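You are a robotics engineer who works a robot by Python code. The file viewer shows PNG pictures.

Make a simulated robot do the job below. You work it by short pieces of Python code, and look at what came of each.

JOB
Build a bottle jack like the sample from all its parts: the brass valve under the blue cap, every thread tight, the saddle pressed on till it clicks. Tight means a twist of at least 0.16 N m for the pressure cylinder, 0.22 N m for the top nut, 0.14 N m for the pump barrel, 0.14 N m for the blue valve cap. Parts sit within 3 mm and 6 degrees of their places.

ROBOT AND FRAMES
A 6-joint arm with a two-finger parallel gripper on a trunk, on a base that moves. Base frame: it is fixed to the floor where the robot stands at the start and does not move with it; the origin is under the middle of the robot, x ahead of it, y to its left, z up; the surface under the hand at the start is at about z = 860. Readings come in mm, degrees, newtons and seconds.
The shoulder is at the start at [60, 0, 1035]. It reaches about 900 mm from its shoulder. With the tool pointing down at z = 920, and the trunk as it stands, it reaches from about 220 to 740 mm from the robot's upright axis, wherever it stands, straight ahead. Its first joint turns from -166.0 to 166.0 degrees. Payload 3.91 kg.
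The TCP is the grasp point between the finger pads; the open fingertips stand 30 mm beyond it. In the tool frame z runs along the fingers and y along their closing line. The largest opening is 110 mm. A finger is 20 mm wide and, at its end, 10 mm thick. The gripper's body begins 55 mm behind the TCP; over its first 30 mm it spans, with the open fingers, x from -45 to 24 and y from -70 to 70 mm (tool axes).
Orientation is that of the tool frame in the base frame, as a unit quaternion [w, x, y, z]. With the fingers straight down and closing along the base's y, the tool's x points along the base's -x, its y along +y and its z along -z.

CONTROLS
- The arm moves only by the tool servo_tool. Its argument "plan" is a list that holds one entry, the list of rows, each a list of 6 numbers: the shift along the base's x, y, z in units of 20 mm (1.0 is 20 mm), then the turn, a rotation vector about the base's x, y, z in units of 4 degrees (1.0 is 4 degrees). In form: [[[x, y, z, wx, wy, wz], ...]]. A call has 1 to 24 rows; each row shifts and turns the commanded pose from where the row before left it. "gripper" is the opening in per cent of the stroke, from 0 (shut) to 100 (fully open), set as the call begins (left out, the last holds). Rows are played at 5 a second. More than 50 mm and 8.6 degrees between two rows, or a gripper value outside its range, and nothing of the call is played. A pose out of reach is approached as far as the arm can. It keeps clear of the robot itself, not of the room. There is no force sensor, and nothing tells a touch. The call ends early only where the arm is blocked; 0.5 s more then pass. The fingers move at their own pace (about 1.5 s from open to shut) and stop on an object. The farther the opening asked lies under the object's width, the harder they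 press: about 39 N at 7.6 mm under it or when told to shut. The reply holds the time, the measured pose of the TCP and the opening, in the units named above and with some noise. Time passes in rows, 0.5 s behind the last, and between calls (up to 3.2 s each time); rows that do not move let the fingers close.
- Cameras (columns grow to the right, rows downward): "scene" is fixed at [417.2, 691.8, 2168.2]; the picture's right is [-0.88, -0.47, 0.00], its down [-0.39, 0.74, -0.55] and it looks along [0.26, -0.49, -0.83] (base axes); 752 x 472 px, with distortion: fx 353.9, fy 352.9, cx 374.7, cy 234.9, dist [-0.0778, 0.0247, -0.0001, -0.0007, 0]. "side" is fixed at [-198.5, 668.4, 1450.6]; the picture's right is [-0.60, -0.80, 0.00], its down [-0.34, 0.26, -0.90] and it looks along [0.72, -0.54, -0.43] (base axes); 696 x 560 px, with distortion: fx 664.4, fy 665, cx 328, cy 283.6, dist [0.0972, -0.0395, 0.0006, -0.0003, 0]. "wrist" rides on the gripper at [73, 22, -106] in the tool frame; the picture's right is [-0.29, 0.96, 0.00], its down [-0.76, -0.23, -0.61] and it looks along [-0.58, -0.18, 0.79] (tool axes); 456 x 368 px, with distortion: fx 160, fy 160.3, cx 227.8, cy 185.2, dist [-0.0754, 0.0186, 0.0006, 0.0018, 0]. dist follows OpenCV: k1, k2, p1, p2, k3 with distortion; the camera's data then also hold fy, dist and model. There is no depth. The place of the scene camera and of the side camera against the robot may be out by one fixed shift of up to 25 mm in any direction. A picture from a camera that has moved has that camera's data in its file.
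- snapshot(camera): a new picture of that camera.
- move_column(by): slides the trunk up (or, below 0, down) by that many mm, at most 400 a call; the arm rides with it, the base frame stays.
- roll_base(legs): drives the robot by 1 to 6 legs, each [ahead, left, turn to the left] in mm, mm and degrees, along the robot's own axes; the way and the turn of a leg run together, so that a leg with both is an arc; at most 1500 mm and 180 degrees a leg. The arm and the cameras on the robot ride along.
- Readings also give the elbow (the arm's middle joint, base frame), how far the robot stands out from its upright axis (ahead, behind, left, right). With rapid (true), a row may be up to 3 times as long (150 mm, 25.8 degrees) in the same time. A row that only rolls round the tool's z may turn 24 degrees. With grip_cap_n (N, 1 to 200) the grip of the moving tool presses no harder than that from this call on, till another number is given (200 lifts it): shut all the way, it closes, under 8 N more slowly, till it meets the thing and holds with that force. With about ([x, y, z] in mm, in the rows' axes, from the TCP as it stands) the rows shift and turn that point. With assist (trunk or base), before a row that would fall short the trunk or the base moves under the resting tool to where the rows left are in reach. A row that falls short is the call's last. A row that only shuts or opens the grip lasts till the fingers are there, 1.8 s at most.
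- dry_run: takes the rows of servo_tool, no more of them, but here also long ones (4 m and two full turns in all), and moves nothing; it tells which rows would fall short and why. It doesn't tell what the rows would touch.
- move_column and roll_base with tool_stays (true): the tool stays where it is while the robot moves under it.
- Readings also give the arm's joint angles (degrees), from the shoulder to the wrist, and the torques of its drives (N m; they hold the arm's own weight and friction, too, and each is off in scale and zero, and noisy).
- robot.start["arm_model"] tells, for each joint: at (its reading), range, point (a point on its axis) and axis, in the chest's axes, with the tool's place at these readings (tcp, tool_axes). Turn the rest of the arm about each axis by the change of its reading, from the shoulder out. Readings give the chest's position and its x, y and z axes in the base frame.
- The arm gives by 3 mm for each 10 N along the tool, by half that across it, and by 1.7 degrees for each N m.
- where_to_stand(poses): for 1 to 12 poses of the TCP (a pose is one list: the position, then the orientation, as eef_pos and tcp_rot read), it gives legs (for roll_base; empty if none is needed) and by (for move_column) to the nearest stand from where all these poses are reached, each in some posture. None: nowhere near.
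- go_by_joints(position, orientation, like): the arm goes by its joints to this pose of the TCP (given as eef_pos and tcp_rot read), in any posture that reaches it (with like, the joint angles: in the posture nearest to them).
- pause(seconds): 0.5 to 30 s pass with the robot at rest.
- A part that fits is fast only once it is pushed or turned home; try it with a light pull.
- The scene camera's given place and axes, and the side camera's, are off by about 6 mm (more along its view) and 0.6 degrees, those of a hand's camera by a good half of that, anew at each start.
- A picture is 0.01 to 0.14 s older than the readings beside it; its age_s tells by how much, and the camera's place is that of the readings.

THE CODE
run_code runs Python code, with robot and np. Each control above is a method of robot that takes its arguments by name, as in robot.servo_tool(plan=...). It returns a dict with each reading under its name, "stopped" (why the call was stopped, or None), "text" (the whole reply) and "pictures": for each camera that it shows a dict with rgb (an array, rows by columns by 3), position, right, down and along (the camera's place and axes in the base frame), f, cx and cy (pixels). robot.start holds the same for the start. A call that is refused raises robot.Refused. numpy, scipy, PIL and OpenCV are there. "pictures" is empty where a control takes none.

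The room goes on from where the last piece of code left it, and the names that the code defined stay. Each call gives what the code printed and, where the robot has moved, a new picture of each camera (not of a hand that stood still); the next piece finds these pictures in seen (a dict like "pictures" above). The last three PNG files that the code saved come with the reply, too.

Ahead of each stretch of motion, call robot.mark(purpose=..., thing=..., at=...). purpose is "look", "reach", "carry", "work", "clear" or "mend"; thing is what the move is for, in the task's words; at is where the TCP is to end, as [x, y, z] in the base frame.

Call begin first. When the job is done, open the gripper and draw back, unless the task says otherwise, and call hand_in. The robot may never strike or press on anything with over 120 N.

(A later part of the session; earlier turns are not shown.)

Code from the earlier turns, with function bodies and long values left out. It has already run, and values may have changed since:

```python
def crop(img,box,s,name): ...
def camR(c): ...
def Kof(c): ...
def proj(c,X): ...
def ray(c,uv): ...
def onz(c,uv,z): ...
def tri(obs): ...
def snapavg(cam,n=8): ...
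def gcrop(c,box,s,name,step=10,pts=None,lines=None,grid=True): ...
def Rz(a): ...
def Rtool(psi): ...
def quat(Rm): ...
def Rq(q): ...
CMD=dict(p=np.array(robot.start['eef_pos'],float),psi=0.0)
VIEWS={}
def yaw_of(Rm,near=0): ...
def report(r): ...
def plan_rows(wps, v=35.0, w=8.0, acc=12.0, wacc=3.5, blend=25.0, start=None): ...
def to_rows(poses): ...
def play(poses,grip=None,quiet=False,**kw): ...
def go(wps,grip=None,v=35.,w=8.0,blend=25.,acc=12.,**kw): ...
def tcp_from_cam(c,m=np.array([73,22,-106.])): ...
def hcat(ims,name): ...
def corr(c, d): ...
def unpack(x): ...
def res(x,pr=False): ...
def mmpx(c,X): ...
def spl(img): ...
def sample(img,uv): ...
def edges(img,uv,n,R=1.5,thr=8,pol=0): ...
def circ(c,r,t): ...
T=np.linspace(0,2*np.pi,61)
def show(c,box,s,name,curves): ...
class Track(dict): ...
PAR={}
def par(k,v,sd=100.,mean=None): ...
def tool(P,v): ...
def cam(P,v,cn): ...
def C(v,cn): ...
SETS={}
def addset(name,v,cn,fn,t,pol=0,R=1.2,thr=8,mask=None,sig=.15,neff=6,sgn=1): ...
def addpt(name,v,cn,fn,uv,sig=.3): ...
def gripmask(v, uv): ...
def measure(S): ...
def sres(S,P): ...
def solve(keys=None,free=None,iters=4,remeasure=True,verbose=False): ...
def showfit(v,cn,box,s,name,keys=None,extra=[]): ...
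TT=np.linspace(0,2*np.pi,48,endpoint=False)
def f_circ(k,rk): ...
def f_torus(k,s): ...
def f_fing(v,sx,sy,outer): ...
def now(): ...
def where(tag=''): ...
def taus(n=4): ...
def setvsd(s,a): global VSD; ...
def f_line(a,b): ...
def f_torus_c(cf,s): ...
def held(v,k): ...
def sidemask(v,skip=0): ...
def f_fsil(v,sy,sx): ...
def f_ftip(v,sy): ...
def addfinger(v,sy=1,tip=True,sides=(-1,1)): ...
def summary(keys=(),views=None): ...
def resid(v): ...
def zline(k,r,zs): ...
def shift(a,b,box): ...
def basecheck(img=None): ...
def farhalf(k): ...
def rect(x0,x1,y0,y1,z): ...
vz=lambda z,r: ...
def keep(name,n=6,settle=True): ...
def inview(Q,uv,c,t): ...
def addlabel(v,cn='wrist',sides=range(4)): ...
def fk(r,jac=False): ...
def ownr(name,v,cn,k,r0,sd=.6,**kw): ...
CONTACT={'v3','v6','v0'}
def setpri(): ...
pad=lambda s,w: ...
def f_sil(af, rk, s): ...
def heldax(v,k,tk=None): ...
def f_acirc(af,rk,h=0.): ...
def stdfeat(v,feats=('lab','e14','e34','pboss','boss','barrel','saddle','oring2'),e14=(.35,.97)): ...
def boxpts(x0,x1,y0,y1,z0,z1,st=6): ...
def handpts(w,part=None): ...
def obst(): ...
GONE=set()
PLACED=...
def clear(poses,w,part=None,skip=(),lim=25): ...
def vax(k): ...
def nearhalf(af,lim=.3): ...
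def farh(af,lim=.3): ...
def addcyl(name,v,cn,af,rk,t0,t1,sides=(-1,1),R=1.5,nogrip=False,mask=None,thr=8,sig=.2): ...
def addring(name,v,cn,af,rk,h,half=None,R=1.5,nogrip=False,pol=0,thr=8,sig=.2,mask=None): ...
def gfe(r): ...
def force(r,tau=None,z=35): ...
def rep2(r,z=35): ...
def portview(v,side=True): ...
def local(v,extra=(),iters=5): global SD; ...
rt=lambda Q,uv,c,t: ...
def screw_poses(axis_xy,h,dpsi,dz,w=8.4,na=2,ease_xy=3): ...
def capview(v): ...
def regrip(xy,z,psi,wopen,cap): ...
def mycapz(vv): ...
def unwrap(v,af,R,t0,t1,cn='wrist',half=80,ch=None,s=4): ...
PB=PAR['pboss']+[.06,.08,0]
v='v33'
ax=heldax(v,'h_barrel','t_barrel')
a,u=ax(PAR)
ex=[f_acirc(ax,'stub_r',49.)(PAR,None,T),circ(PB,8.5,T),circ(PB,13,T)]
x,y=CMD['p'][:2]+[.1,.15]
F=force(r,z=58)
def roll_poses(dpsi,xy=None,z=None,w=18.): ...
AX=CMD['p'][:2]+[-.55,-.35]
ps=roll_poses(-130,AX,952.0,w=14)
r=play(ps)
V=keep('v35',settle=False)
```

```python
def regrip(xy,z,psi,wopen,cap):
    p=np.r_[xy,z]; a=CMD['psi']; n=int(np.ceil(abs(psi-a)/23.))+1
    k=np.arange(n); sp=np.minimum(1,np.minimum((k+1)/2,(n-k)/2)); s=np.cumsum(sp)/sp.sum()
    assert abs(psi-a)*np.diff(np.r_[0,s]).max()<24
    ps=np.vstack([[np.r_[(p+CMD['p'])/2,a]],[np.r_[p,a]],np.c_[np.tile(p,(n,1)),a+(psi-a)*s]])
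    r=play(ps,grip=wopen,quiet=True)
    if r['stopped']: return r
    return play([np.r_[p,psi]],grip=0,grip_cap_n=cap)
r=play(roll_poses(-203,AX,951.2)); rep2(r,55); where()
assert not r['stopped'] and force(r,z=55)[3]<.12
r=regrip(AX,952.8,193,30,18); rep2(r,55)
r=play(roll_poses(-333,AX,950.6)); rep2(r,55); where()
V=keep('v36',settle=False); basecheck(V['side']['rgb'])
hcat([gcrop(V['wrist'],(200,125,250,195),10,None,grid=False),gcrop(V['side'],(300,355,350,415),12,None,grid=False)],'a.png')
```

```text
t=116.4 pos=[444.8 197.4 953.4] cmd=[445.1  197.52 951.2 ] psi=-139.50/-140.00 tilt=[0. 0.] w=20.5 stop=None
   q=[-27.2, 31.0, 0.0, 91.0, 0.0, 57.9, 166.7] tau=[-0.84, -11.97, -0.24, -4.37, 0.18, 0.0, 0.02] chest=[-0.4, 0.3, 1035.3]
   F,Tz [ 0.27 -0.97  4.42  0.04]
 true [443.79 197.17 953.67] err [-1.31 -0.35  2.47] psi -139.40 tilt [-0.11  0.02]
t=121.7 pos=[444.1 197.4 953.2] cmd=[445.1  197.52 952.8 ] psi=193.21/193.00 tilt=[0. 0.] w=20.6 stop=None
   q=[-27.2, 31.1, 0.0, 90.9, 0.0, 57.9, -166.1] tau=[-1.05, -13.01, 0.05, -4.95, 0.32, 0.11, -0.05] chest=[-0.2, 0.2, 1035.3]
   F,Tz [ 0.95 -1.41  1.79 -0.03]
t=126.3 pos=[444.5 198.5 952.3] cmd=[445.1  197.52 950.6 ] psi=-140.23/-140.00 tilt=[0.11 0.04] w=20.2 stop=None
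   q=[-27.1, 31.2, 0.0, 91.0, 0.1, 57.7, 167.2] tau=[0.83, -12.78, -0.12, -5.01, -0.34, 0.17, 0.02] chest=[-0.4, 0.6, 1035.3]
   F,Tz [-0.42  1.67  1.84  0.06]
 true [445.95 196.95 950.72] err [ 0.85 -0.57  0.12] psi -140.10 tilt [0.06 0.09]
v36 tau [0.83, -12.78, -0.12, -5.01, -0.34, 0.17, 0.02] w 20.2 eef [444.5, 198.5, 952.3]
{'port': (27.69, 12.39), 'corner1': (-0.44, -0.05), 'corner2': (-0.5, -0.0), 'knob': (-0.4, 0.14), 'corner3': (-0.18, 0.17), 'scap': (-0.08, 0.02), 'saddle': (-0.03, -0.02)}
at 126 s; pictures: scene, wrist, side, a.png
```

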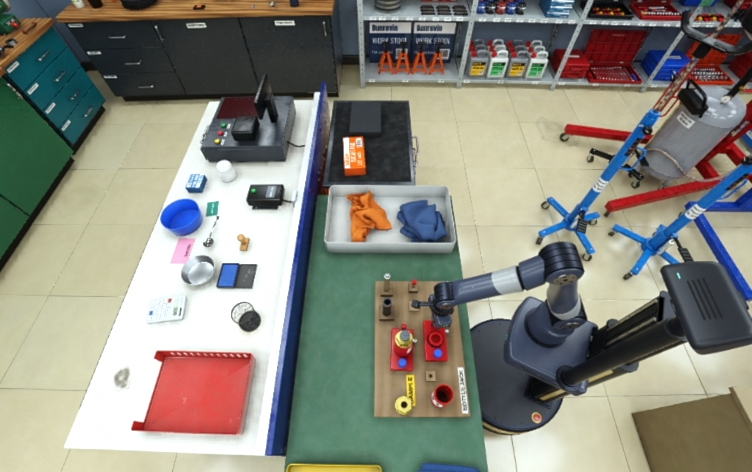

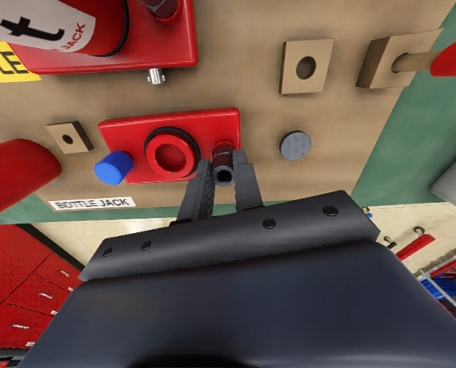

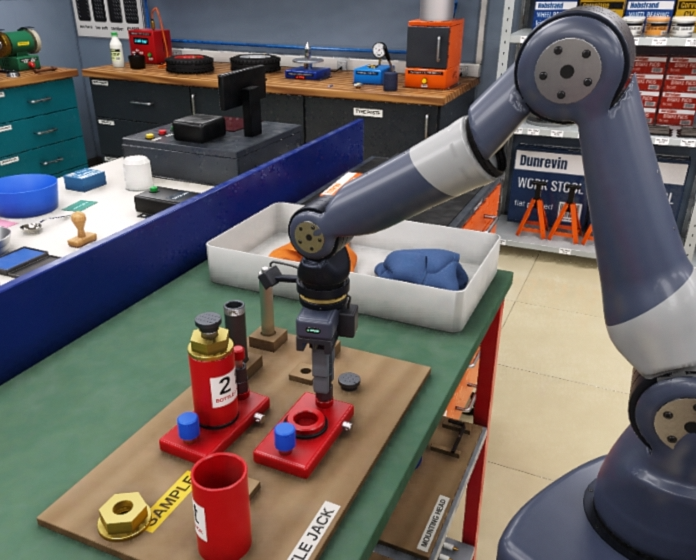

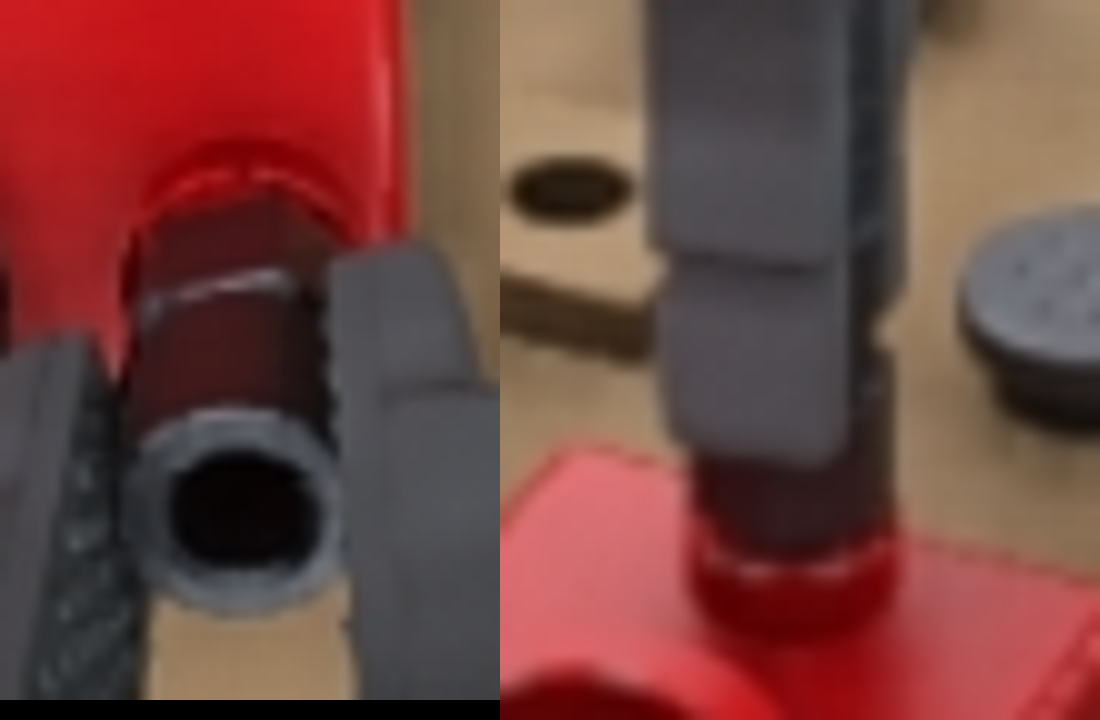

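```python
def pumpview(v):
    CONTACT.add(v); stdfeat(v,('saddle','lab'))
    addset('edge12',v,'wrist',f_line('c1','c2'),np.linspace(.02,.45,30),R=2,mask=inview); addset('edge14',v,'wrist',f_line('c1','c4'),np.linspace(.01,.3,25),R=2,mask=inview)
    addset('vhole',v,'wrist',f_circ('vhole','vhole_r'),TT,pol=1,R=2,mask=inview)
    if 'bhole' in PAR: addset('bhole',v,'wrist',f_circ('bhole','bhole_r'),TT,pol=1,R=2,mask=inview)
    p,Rt=tool(PAR,v); sy=int(np.sign((C(v,'side')['position']-p)@Rt[:,1])); addfinger(v,sy=sy)
    local(v); summary([],[v])
for v in('v34','v35','v36'): pumpview(v)
par('bhole',[542.3,160.6,879],2); par('bhole_r',8.5,1)
for v,cn in(('v33','wrist'),('v34','wrist'),('v35','wrist'),('v36','wrist'),('v36','side')): addset('bhole',v,cn,f_circ('bhole','bhole_r'),TT,pol=1,R=2)
par('s_barrel',[533.3,281.5,939.5],[1.5,1.5,3]); par('sb_r',10,.2)
for v in('v31','v32','v33','v34'):
    addring('sb_t',v,'wrist',vax('s_barrel'),'sb_r',0.,'near',R=2.5,pol=-1,nogrip=True); addcyl('sb',v,'wrist',vax('s_barrel'),'barrel_R',3,18,R=2.5)
SD=solve([k for k in SETS if k[0][:2]=='sb' or k[0]=='bhole'],free={'s_barrel','bhole','bhole_r'},iters=6); print(PAR['s_barrel'],PAR['bhole'],PAR['bhole_r'])
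for v in('v34','v35','v36'):
    k='hb'+v; par(k,[0,0,9.5],[1.5,1,3]); ax=heldax(v,k); addring('hb_i',v,'wrist',ax,'hb_ri',0.,nogrip=True,pol=1); addring('hb_o',v,'wrist',ax,'hb_ro',0.,'far',nogrip=True)
    c=C(v,'wrist'); solve([('hb_i',v,'wrist'),('hb_o',v,'wrist')],free={k},iters=4); a,u=ax(PAR); d=a-c['position']
    s=((PB[:2]-c['position'][:2])@d[:2])/(d[:2]@d[:2]); print(v,'top on the boss axis',c['position']+s*d)
hcat([showfit('v33','wrist',(10,5,150,90),6,None),showfit('v31','wrist',(80,145,160,225),7,None)],'a.png')
```

```text
v34 fit [444.52 197.79 954.29] fit-cmd [-1.13 -0.08  1.69] dpsi 0.37 tilt [-0.17 -0.18] cam-cmd [-1.7  -0.39  1.53] eef-cmd [-1.15 -0.87  2.5 ]
v35 fit [444.73 197.47 953.57] fit-cmd [-0.36 -0.05  1.57] dpsi 0.39 tilt [-0.03 -0.07] cam-cmd [-1.1   0.93  1.28] eef-cmd [-0.8  -0.62  2.6 ]
v36 fit [445.08 198.19 951.25] fit-cmd [-0.01  0.67  0.65] dpsi 0.01 tilt [0.11 0.08] cam-cmd [ 0.81 -0.7   0.08] eef-cmd [-0.6   0.98  1.7 ]
[534.27 281.17 938.4 ] [541.99 160.46 880.28] [8.72]
v34 top on the boss axis [444.89 197.4  944.33]
v35 top on the boss axis [444.54 197.97 942.78]
v36 top on the boss axis [444.97 197.44 941.29]
at 126 s; pictures: a.png
```

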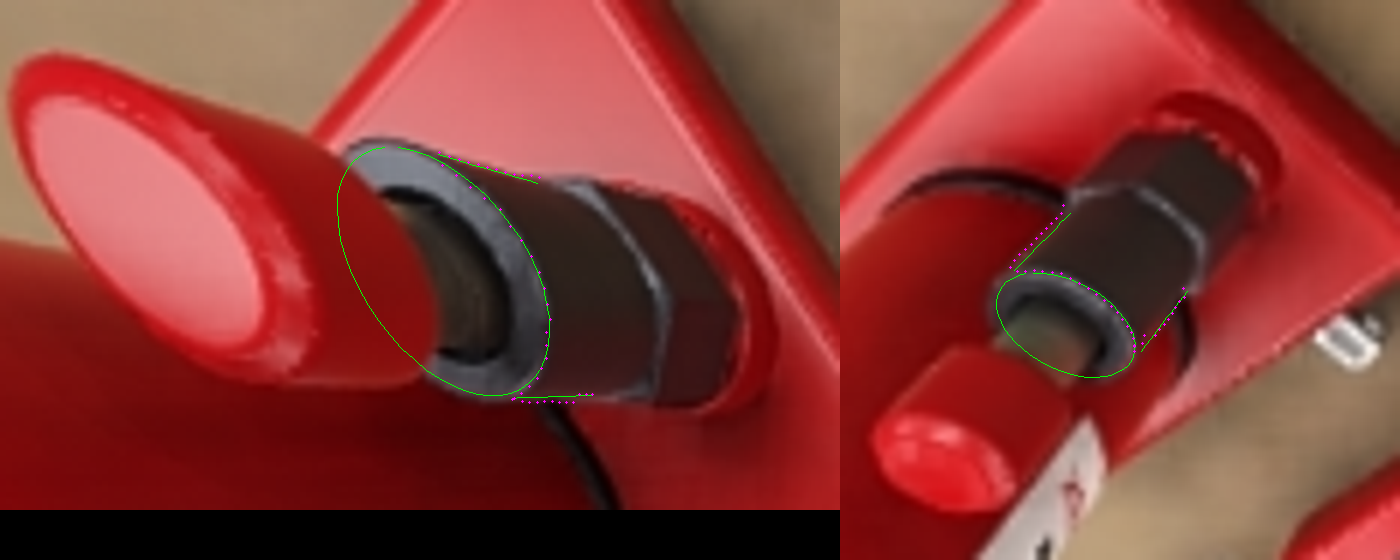

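```python
r=regrip(AX,951.2,193,30,16); rep2(r,55)
r=play(roll_poses(-333,AX,949.2)); rep2(r,55); where()
V=keep('v37',settle=False); basecheck(V['side']['rgb']); pumpview('v37')
def barrelz(v):
    k='hb'+v; par(k,[0,0,9.5],[1.5,1,3]); ax=heldax(v,k); addring('hb_i',v,'wrist',ax,'hb_ri',0.,nogrip=True,pol=1); addring('hb_o',v,'wrist',ax,'hb_ro',0.,'far',nogrip=True)
    c=C(v,'wrist'); solve([('hb_i',v,'wrist'),('hb_o',v,'wrist')],free={k},iters=4); a,u=ax(PAR); d=a-c['position']
    s=((PB[:2]-c['position'][:2])@d[:2])/(d[:2]@d[:2]); print(v,'top on the boss axis',c['position']+s*d)
barrelz('v37')
hcat([gcrop(V['wrist'],(200,125,250,195),10,None,grid=False),gcrop(V['side'],(300,355,350,415),12,None,grid=False)],'a.png')
```

```text
t=131.6 pos=[444.3 197.5 951.3] cmd=[445.1  197.52 951.2 ] psi=192.97/193.00 tilt=[ 0.03 -0.23] w=21.6 stop=None
   q=[-27.3, 31.3, 0.0, 91.0, -0.3, 57.7, -165.4] tau=[-1.53, -12.87, -0.03, -5.52, 0.29, 0.02, 0.02] chest=[-0.3, 0.3, 1035.3]
   F,Tz [ 0.57 -1.62  1.49  0.03]
t=136.1 pos=[444.6 198.4 949.8] cmd=[445.1  197.52 949.2 ] psi=-140.01/-140.00 tilt=[ 0.04 -0.11] w=20.4 stop=None
   q=[-27.2, 31.5, 0.0, 90.9, 0.0, 57.7, 167.2] tau=[-1.31, -13.44, -0.07, -5.22, 0.15, -0.12, 0.02] chest=[-0.2, 0.3, 1035.3]
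   F,Tz [-0.07 -1.26  1.58  0.03]
 true [444.42 198.05 950.08] err [-0.68  0.53  0.88] psi -139.93 tilt [-0.16 -0.07]
v37 tau [-1.31, -13.44, -0.07, -5.22, 0.15, -0.12, 0.02] w 20.4 eef [444.6, 198.4, 949.8]
{'port': (27.56, 12.44), 'corner1': (-0.49, -0.04), 'corner2': (-0.57, 0.06), 'knob': (-0.4, 0.18), 'corner3': (-0.2, 0.2), 'scap': (-0.1, 0.01), 'saddle': (-0.05, -0.02)}
v37 fit [445.18 198.62 949.86] fit-cmd [0.09 1.1  0.66] dpsi 0.03 tilt [-0.06 -0.07] cam-cmd [-0.72  0.4   0.83] eef-cmd [-0.5   0.88  0.6 ]
v37 top on the boss axis [444.84 197.77 940.11]
at 136 s; pictures: scene, wrist, side, a.png
```

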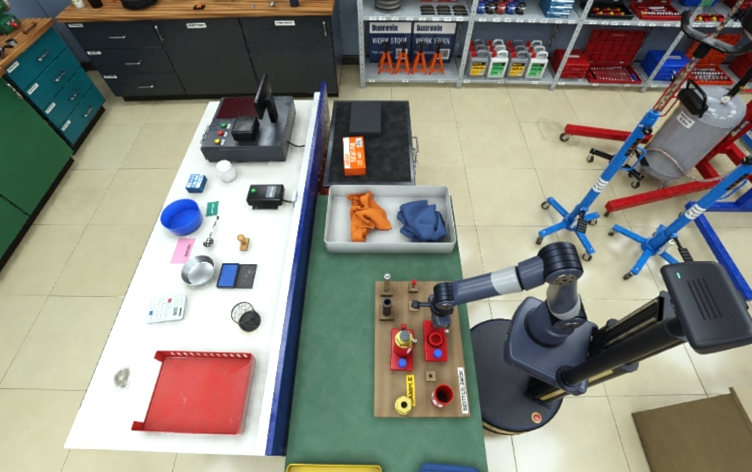

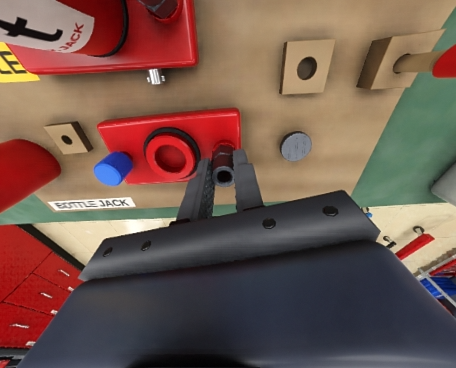

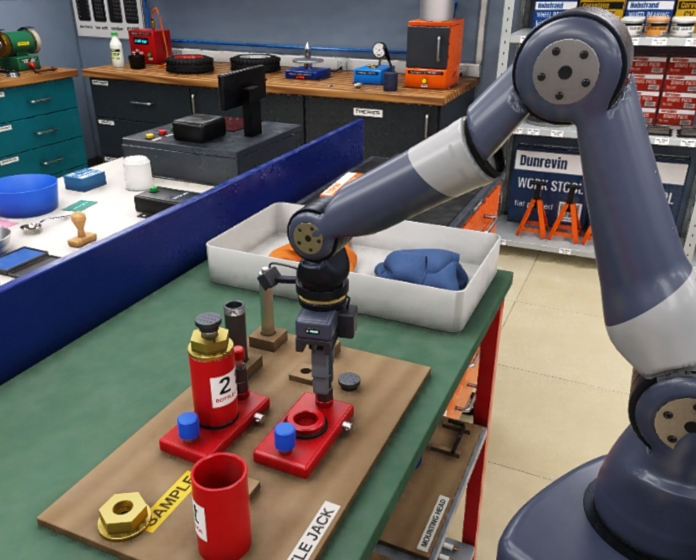

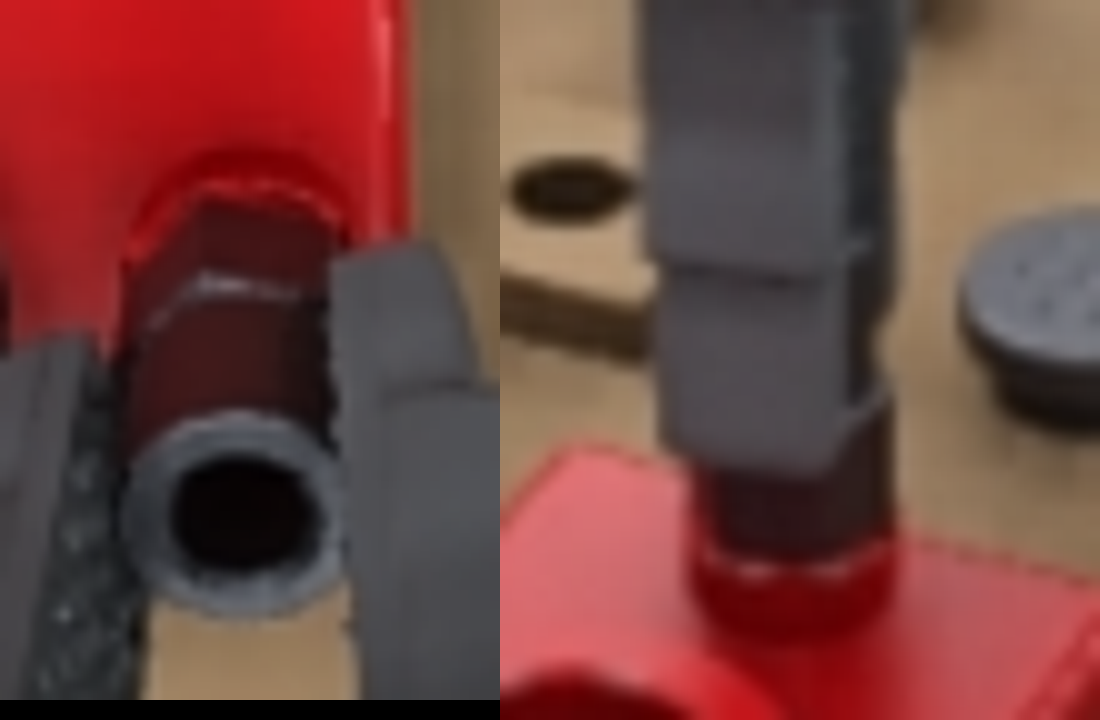

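```python
r=regrip(AX,949.9,193,30,18); rep2(r,55)
ims=[]; W0=snapavg('wrist',3); ims.append(gcrop(W0,(205,135,245,195),8,None,grid=False))
def hexdiff(a,b,box=(214,143,232,158)):
    x0,y0,x1,y1=box; return np.abs(a['rgb'][y0:y1,x0:x1].astype(float)-b['rgb'][y0:y1,x0:x1]).mean()
for i,(dp,z) in enumerate(((-110,948.6),(-75,948.3),(-74,948.0),(-74,947.8))):
    r=play(roll_poses(dp,AX,z,w=14)); F=force(r,z=55); print('   F',F)
    W=snapavg('wrist',3); ims.append(gcrop(W,(205,135,245,195),8,None,grid=False))
    if r['stopped'] or F[3]>.13: break
where(); V=keep('v38',settle=False); basecheck(V['side']['rgb'])
hcat(ims,'a.png')
```

```text
t=141.3 pos=[444.4 197.9 950. ] cmd=[445.1  197.52 949.9 ] psi=193.21/193.00 tilt=[ 0.03 -0.23] w=20.6 stop=None
   q=[-27.2, 31.4, 0.0, 90.9, -0.2, 57.7, -165.9] tau=[-1.53, -13.54, -0.12, -5.12, 0.24, 0.02, 0.0] chest=[-0.3, 0.3, 1035.3]
   F,Tz [ 0.62 -1.42  1.1   0.01]
t=143.5 pos=[444.8 197.9 949.8] cmd=[445.1  197.52 948.6 ] psi=83.27/83.00 tilt=[0.01 0.16] w=20.2 stop=None
   q=[-27.2, 31.3, 0.0, 91.2, 0.1, 57.4, -56.1] tau=[-0.48, -12.88, 0.02, -5.19, 0.18, 0.25, 0.2] chest=[-0.3, 0.4, 1035.2]
   F [ 0.83 -0.19  1.14  0.22]
 true [444.53 198.31 950.13] err [-0.57  0.79  1.53] psi 83.19 tilt [0.04 0.14]
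v38 tau [-0.48, -12.88, 0.02, -5.19, 0.18, 0.25, 0.2] w 20.2 eef [444.8, 197.9, 949.8]
{'port': (27.6, 12.48), 'corner1': (-0.44, -0.07), 'corner2': (-0.57, 0.02), 'knob': (-0.36, 0.12), 'corner3': (-0.12, 0.19), 'scap': (-0.1, 0.02), 'saddle': (0.07, 0.04)}
at 143 s; pictures: scene, wrist, side, a.png
```

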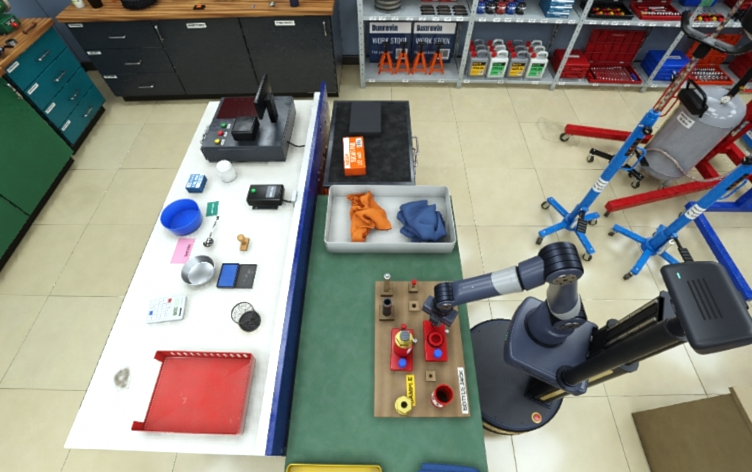

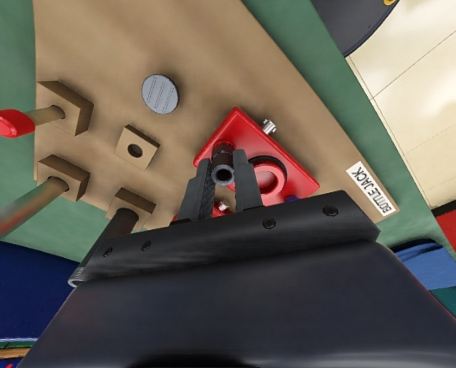

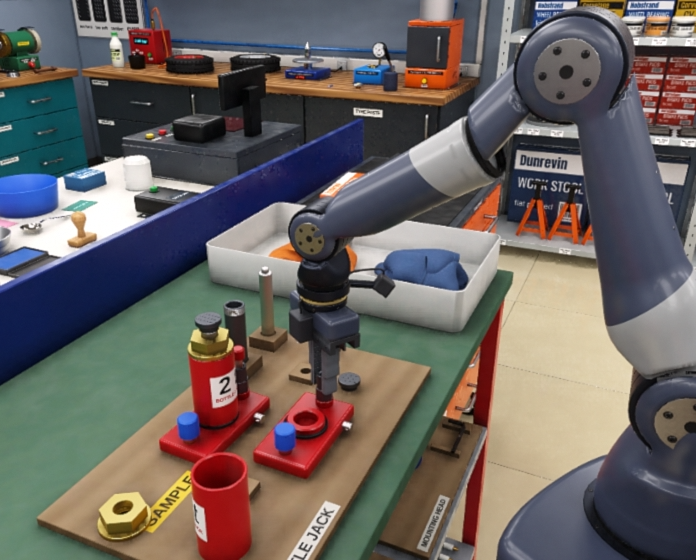

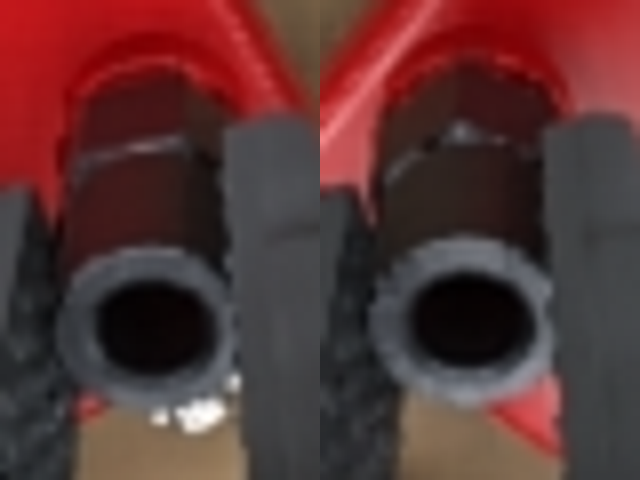

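```python
r=play(roll_poses(-20,AX,949.0,w=7),grip=0,grip_cap_n=27); rep2(r,55); where()
V=keep('v39',settle=False); basecheck(V['side']['rgb'])
hcat([gcrop(VIEWS[v]['wrist'],(205,135,245,195),8,None,grid=False) for v in('v38','v39')]+[gcrop(V['side'],(300,355,350,415),8,None,grid=False)],'a.png')
```

```text
t=144.6 pos=[444.8 197.5 949.8] cmd=[445.1  197.52 949.  ] psi=62.93/63.00 tilt=[-0.2  -0.12] w=19.8 stop=None
   q=[-27.2, 31.4, 0.0, 91.0, -0.1, 57.7, -35.7] tau=[-0.84, -13.31, 0.14, -5.37, 0.4, -0.34, -0.07] chest=[-0.5, 0.2, 1035.3]
   F,Tz [-0.42 -2.38  2.24 -0.04]
 true [444.79 197.47 948.99] err [-0.3  -0.05 -0.01] psi 63.12 tilt [-0.13 -0.14]
v39 tau [-0.84, -13.31, 0.14, -5.37, 0.4, -0.34, -0.07] w 19.8 eef [444.8, 197.5, 949.8]
{'port': (27.59, 12.64), 'corner1': (-0.49, -0.07), 'corner2': (-0.52, 0.01), 'knob': (-0.39, 0.16), 'corner3': (-0.12, 0.22), 'scap': (-0.11, 0.01), 'saddle': (-0.05, 0.01)}
at 145 s; pictures: scene, wrist, side, a.png
```

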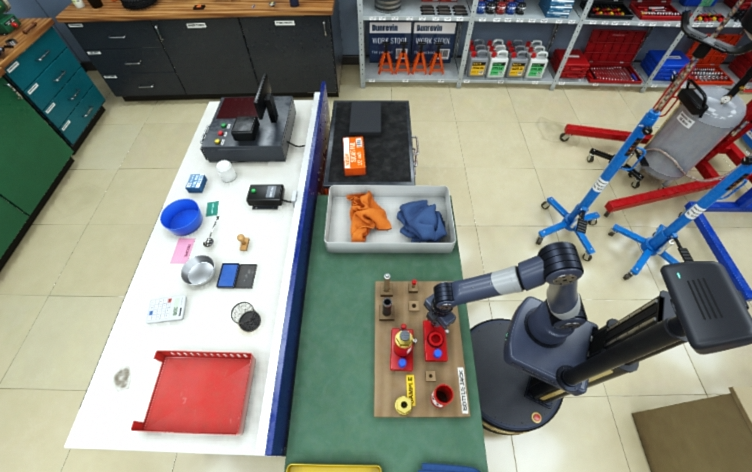

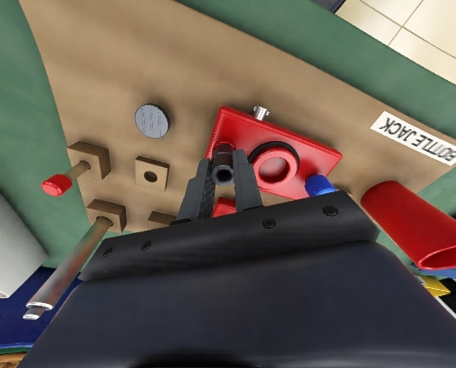

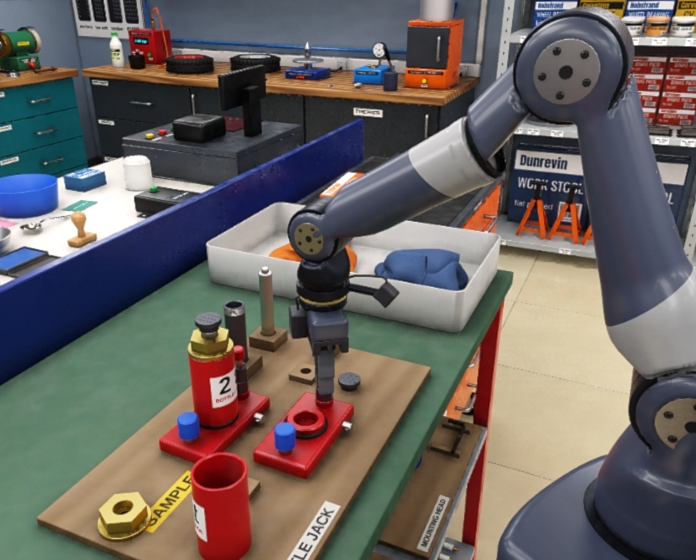

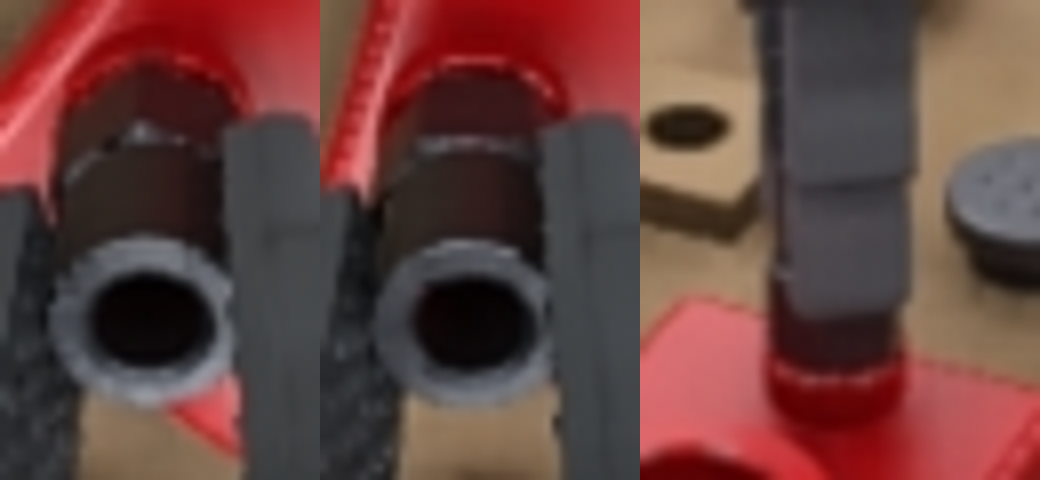

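```python
r=play(roll_poses(-4,w=7)); rep2(r,55); where()
V=keep('v40',settle=False); basecheck(V['side']['rgb'])
hcat([gcrop(VIEWS[v]['wrist'],(205,135,245,195),8,None,grid=False) for v in('v39','v40')],'a.png')
```

```text
t=145.3 pos=[444.9 197.6 949.8] cmd=[445.1  197.52 949.  ] psi=59.33/59.00 tilt=[-0.14 -0.21] w=19.8 stop=None
   q=[-27.2, 31.4, 0.0, 91.0, -0.1, 57.7, -32.0] tau=[0.43, -12.58, 0.02, -5.16, -0.04, 0.12, 0.22] chest=[-0.4, 0.5, 1035.2]
   F,Tz [-0.19  0.69  2.11  0.25]
 true [444.67 197.8  950.13] err [-0.43  0.28  1.13] psi 59.41 tilt [-0.01 -0.11]
v40 tau [0.43, -12.58, 0.02, -5.16, -0.04, 0.12, 0.22] w 19.8 eef [444.9, 197.6, 949.8]
{'port': (27.73, 12.52), 'corner1': (-0.48, -0.07), 'corner2': (-0.51, 0.03), 'knob': (-0.38, 0.17), 'corner3': (-0.13, 0.22), 'scap': (-0.11, 0.0), 'saddle': (-0.04, 0.0)}
at 145 s; pictures: scene, wrist, side, a.png
```

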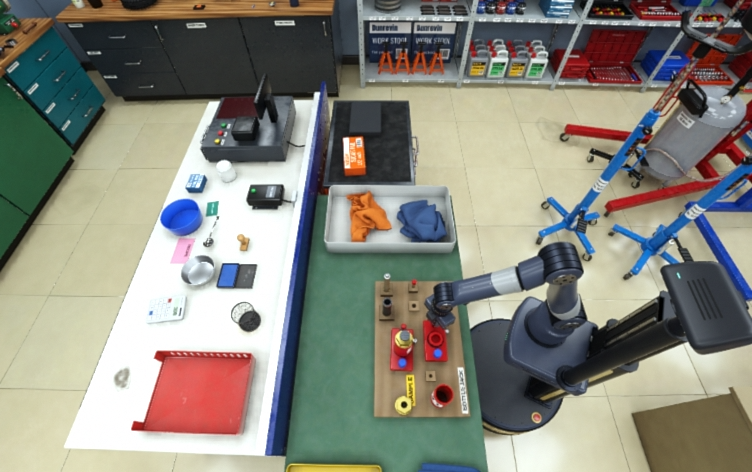

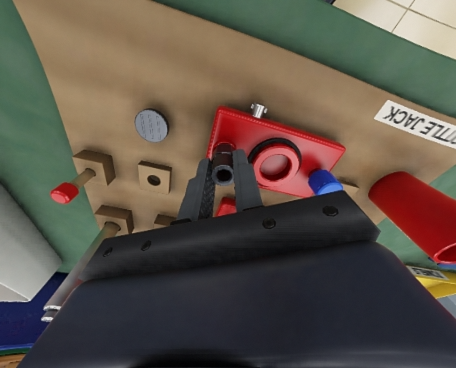

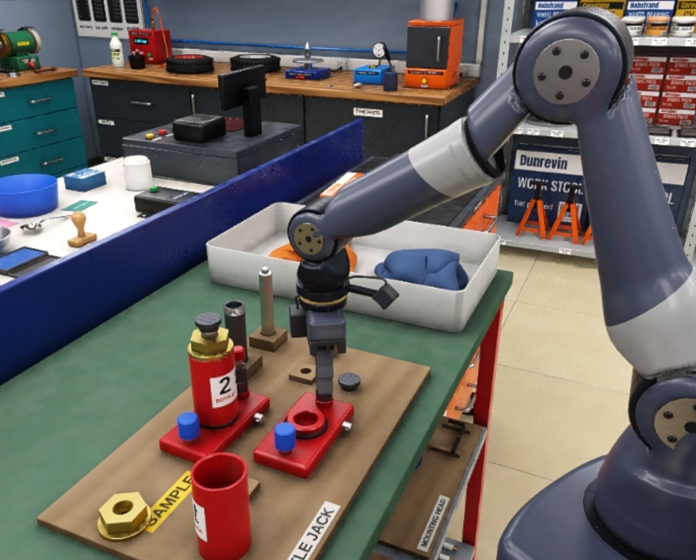

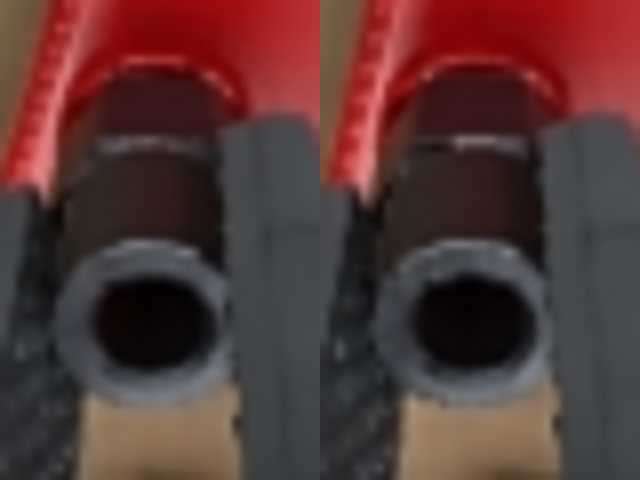

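```python
PLACED['mybarrel']=(*PB[:2],11.5,940)
x,y=CMD['p'][:2]; px,py=PAR['plunger'][:2]+[.4,-.2]
rel=np.array([(x,y,949.5,59.3),(x,y,950,59.3),(x,y,957,59.3),(x,y,970,59.3)])
ps=plan_rows([(x,y,990,59.3),(px,py,990,59.3),(px,py,951.5,59.3)],blend=20,start=rel[-1],v=32,acc=11)
clear(np.vstack([rel,ps]),30,skip=('pboss',))
robot.mark(purpose='clear',thing='pump barrel',at=[x,y,970])
r=play(rel,grip=30,quiet=True)
robot.mark(purpose='reach',thing='pump plunger',at=[px,py,951.5])
r=play(ps)
V=keep('v41'); v='v41'; tool(PAR,v)
addcyl('plh',v,'wrist',vax('plunger'),'pl_R',3,12,R=2,nogrip=True); addring('plt',v,'wrist',vax('plunger'),'pl_rt',0.,'far',R=2,nogrip=True); addring('plb',v,'wrist',vax('plunger'),'pl_rt','pl_H','near',R=2,nogrip=True)
addset('edge12',v,'wrist',f_line('c1','c2'),np.linspace(.02,.4,30),R=2,mask=inview); addset('edge14',v,'wrist',f_line('c1','c4'),np.linspace(.01,.3,25),R=1.5,mask=inview)
stdfeat(v,('saddle',)); addset('bhole',v,'wrist',f_circ('bhole','bhole_r'),TT,pol=1,R=2,mask=inview); addfinger(v)
local(v); summary([],[v]); resid(v)
p,Rt=tool(PAR,v); print('plunger in tool',Rt.T@(PAR['plunger']-p),PAR['plunger']-p)
hcat([showfit(v,'wrist',(150,60,350,210),5,None),showfit(v,'side',(295,290,355,370),9,None)],'a.png')
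gcrop(V['side'],(295,355,355,420),12,'b.png',grid=False)
```

```text
clearance {('fing', 'boss'): (18.1, [445.0, 198.0, 949.0, 59.0]), ('fing', 'oring'): (23.0, [445.0, 198.0, 949.0, 59.0]), ('fing', 'mybarrel'): (3.4, [445.0, 198.0, 949.0, 59.0]), ('fing', 'plunger'): (5.2, [577.0, 94.0, 952.0, 59.0])}
t=148.8 pos=[577.3  93.8 952.5] cmd=[577.1   93.91 951.5 ] psi=59.33/59.30 tilt=[ 0.16 -0.04] w=30.0 stop=None
   q=[-10.2, 43.4, 0.0, 70.3, 0.1, 66.3, -49.1] tau=[-0.49, -17.78, -0.13, -6.2, -0.06, 0.09, 0.0] chest=[0.1, 0.2, 1035.2]
v41 tau [-0.09, -17.96, -0.12, -6.38, 0.0, 0.07, -0.02] w 30.0 eef [577.1, 93.9, 952.6]
v41 fit [576.93  94.27 950.97] fit-cmd [-0.17  0.36 -0.53] dpsi 0.21 tilt [-0.15  0.13] cam-cmd [-0.27  0.73 -0.03] eef-cmd [ 0.   -0.01  1.1 ]
('plh_s-1', 'v41', 'wrist') 12 -0.05 0.09 | ('plh_s1', 'v41', 'wrist') 12 -0.18 0.07 | ('plt', 'v41', 'wrist') 20 0.07 0.08 | ('plb', 'v41', 'wrist') 20 -0.05 0.06 | ('edge12', 'v41', 'wrist') 17 -0.09 0.24 | ('edge14', 'v41', 'wrist') 0 [] | ('saddle', 'v41', 'wrist') 48 -0.09 0.37 | ('bhole', 'v41', 'wrist') 48 0.10 0.15 | ('fsil1-1', 'v41', 'side') 8 0.14 0.14 | ('fsil11', 'v41', 'side') 8 -0.11 0.04 | ('ftip1', 'v41', 'side') 8 -0.18 0.07 | 
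plunger in tool [ 0.26  0.07 14.29] [ -0.23  -0.16 -14.29]
at 149 s; pictures: scene, wrist, side, a.png, b.png
```

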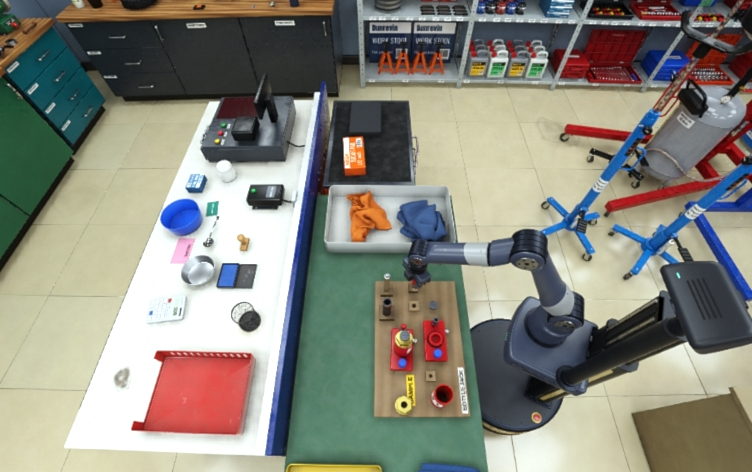

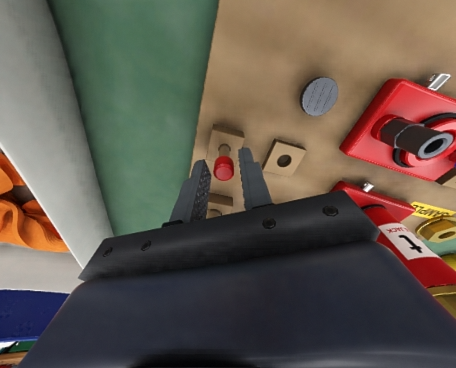

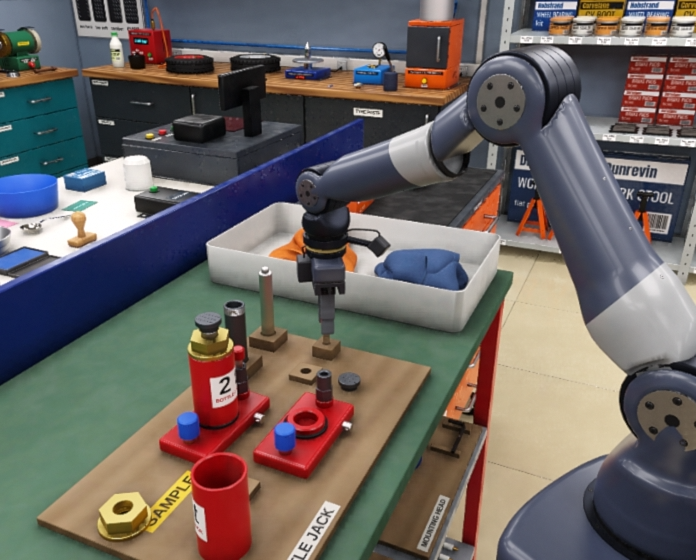

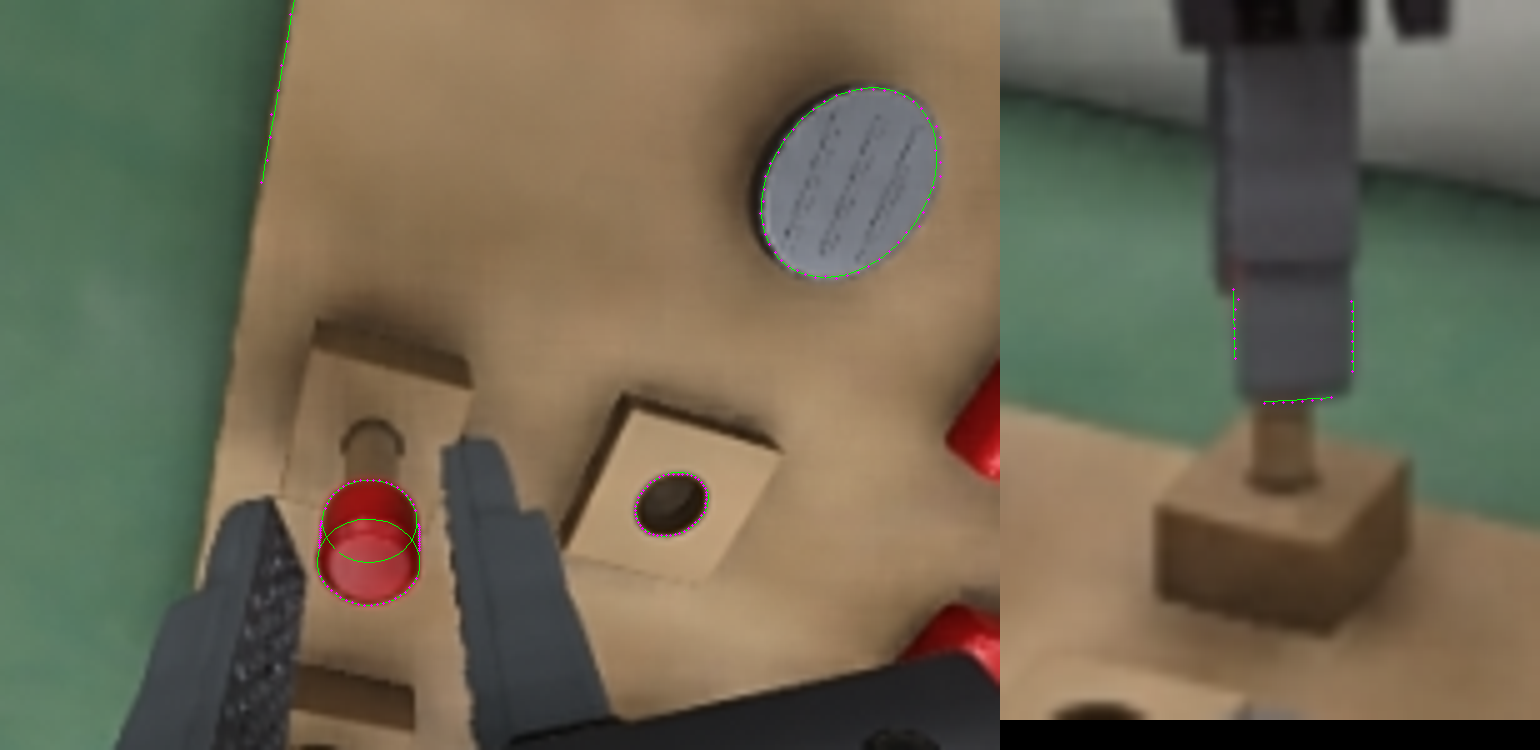

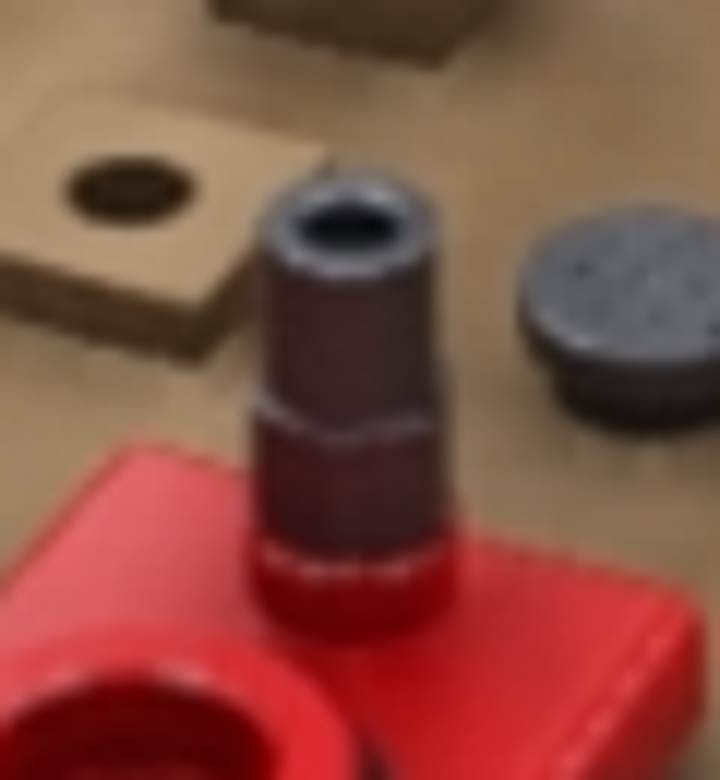

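```python
par('barrel2',[*PB[:2],939],2)
ownr('b2_i','v41','wrist','barrel2',6.1,.3,pol=1,R=2); ownr('b2_i','v41','side','barrel2',5.6,.3,pol=1)
addcyl('b2','v41','side',vax('barrel2'),'barrel_R',4,20); addcyl('b2','v41','wrist',vax('barrel2'),'barrel_R',4,20,R=2)
local('v41',['barrel2']); print(PAR['barrel2'],PB)
p0=CMD['p'].copy()
r=play([(*p0,59.3)]*4,grip=0,grip_cap_n=18)
assert 15<r['gripper_width']<19.5
GONE.add('plunger'); x,y=p0[:2]; tx,ty=PAR['barrel2'][:2]+[.4,0]
ps=plan_rows([(x,y,990,59.3),(x-25,y+20,1038,59.3),(tx,ty,1040,59.3),(tx,ty,1028,59.3)],v=30,acc=10,blend=20)
clear(ps,17,part=(6,14,82))
robot.mark(purpose='carry',thing='pump plunger',at=[tx,ty,983])
r=play(ps)
V=keep('v42'); v='v42'
hcat([gcrop(V['wrist'],(150,90,300,220),6,None,grid=False),gcrop(V['side'],(295,315,355,400),9,None,grid=False)],'a.png')
```

```text
[444.31 198.02 939.03] [444.91 197.6  899.69]
t=151.0 pos=[577.   93.9 952.6] cmd=[577.1   93.91 951.5 ] psi=59.33/59.30 tilt=[0. 0.] w=17.2 stop=None
   q=[-10.2, 43.4, 0.0, 70.2, 0.1, 66.4, -49.2] tau=[0.32, -16.78, 0.0, -5.73, -0.22, -0.12, -0.05] chest=[-0.0, 0.3, 1035.3]
clearance {('part', 'mybarrel'): (6.0, [445.0, 198.0, 1028.0, 59.0])}
t=153.4 pos=[ 444.   198.6 1028.5] cmd=[ 444.71  198.02 1028.  ] psi=59.33/59.30 tilt=[ 0.06 -0.1 ] w=17.2 stop=None
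   q=[-27.3, 25.0, 0.0, 85.1, 0.0, 69.9, -31.9] tau=[-0.2, -13.24, 0.07, -6.68, 0.04, 0.01, 0.01] chest=[-0.2, 0.4, 1035.2]
v42 tau [-0.08, -12.95, 0.07, -7.15, -0.01, 0.09, -0.01] w 17.2 eef [444.0, 198.5, 1028.9]
at 154 s; pictures: scene, wrist, side, a.png
```

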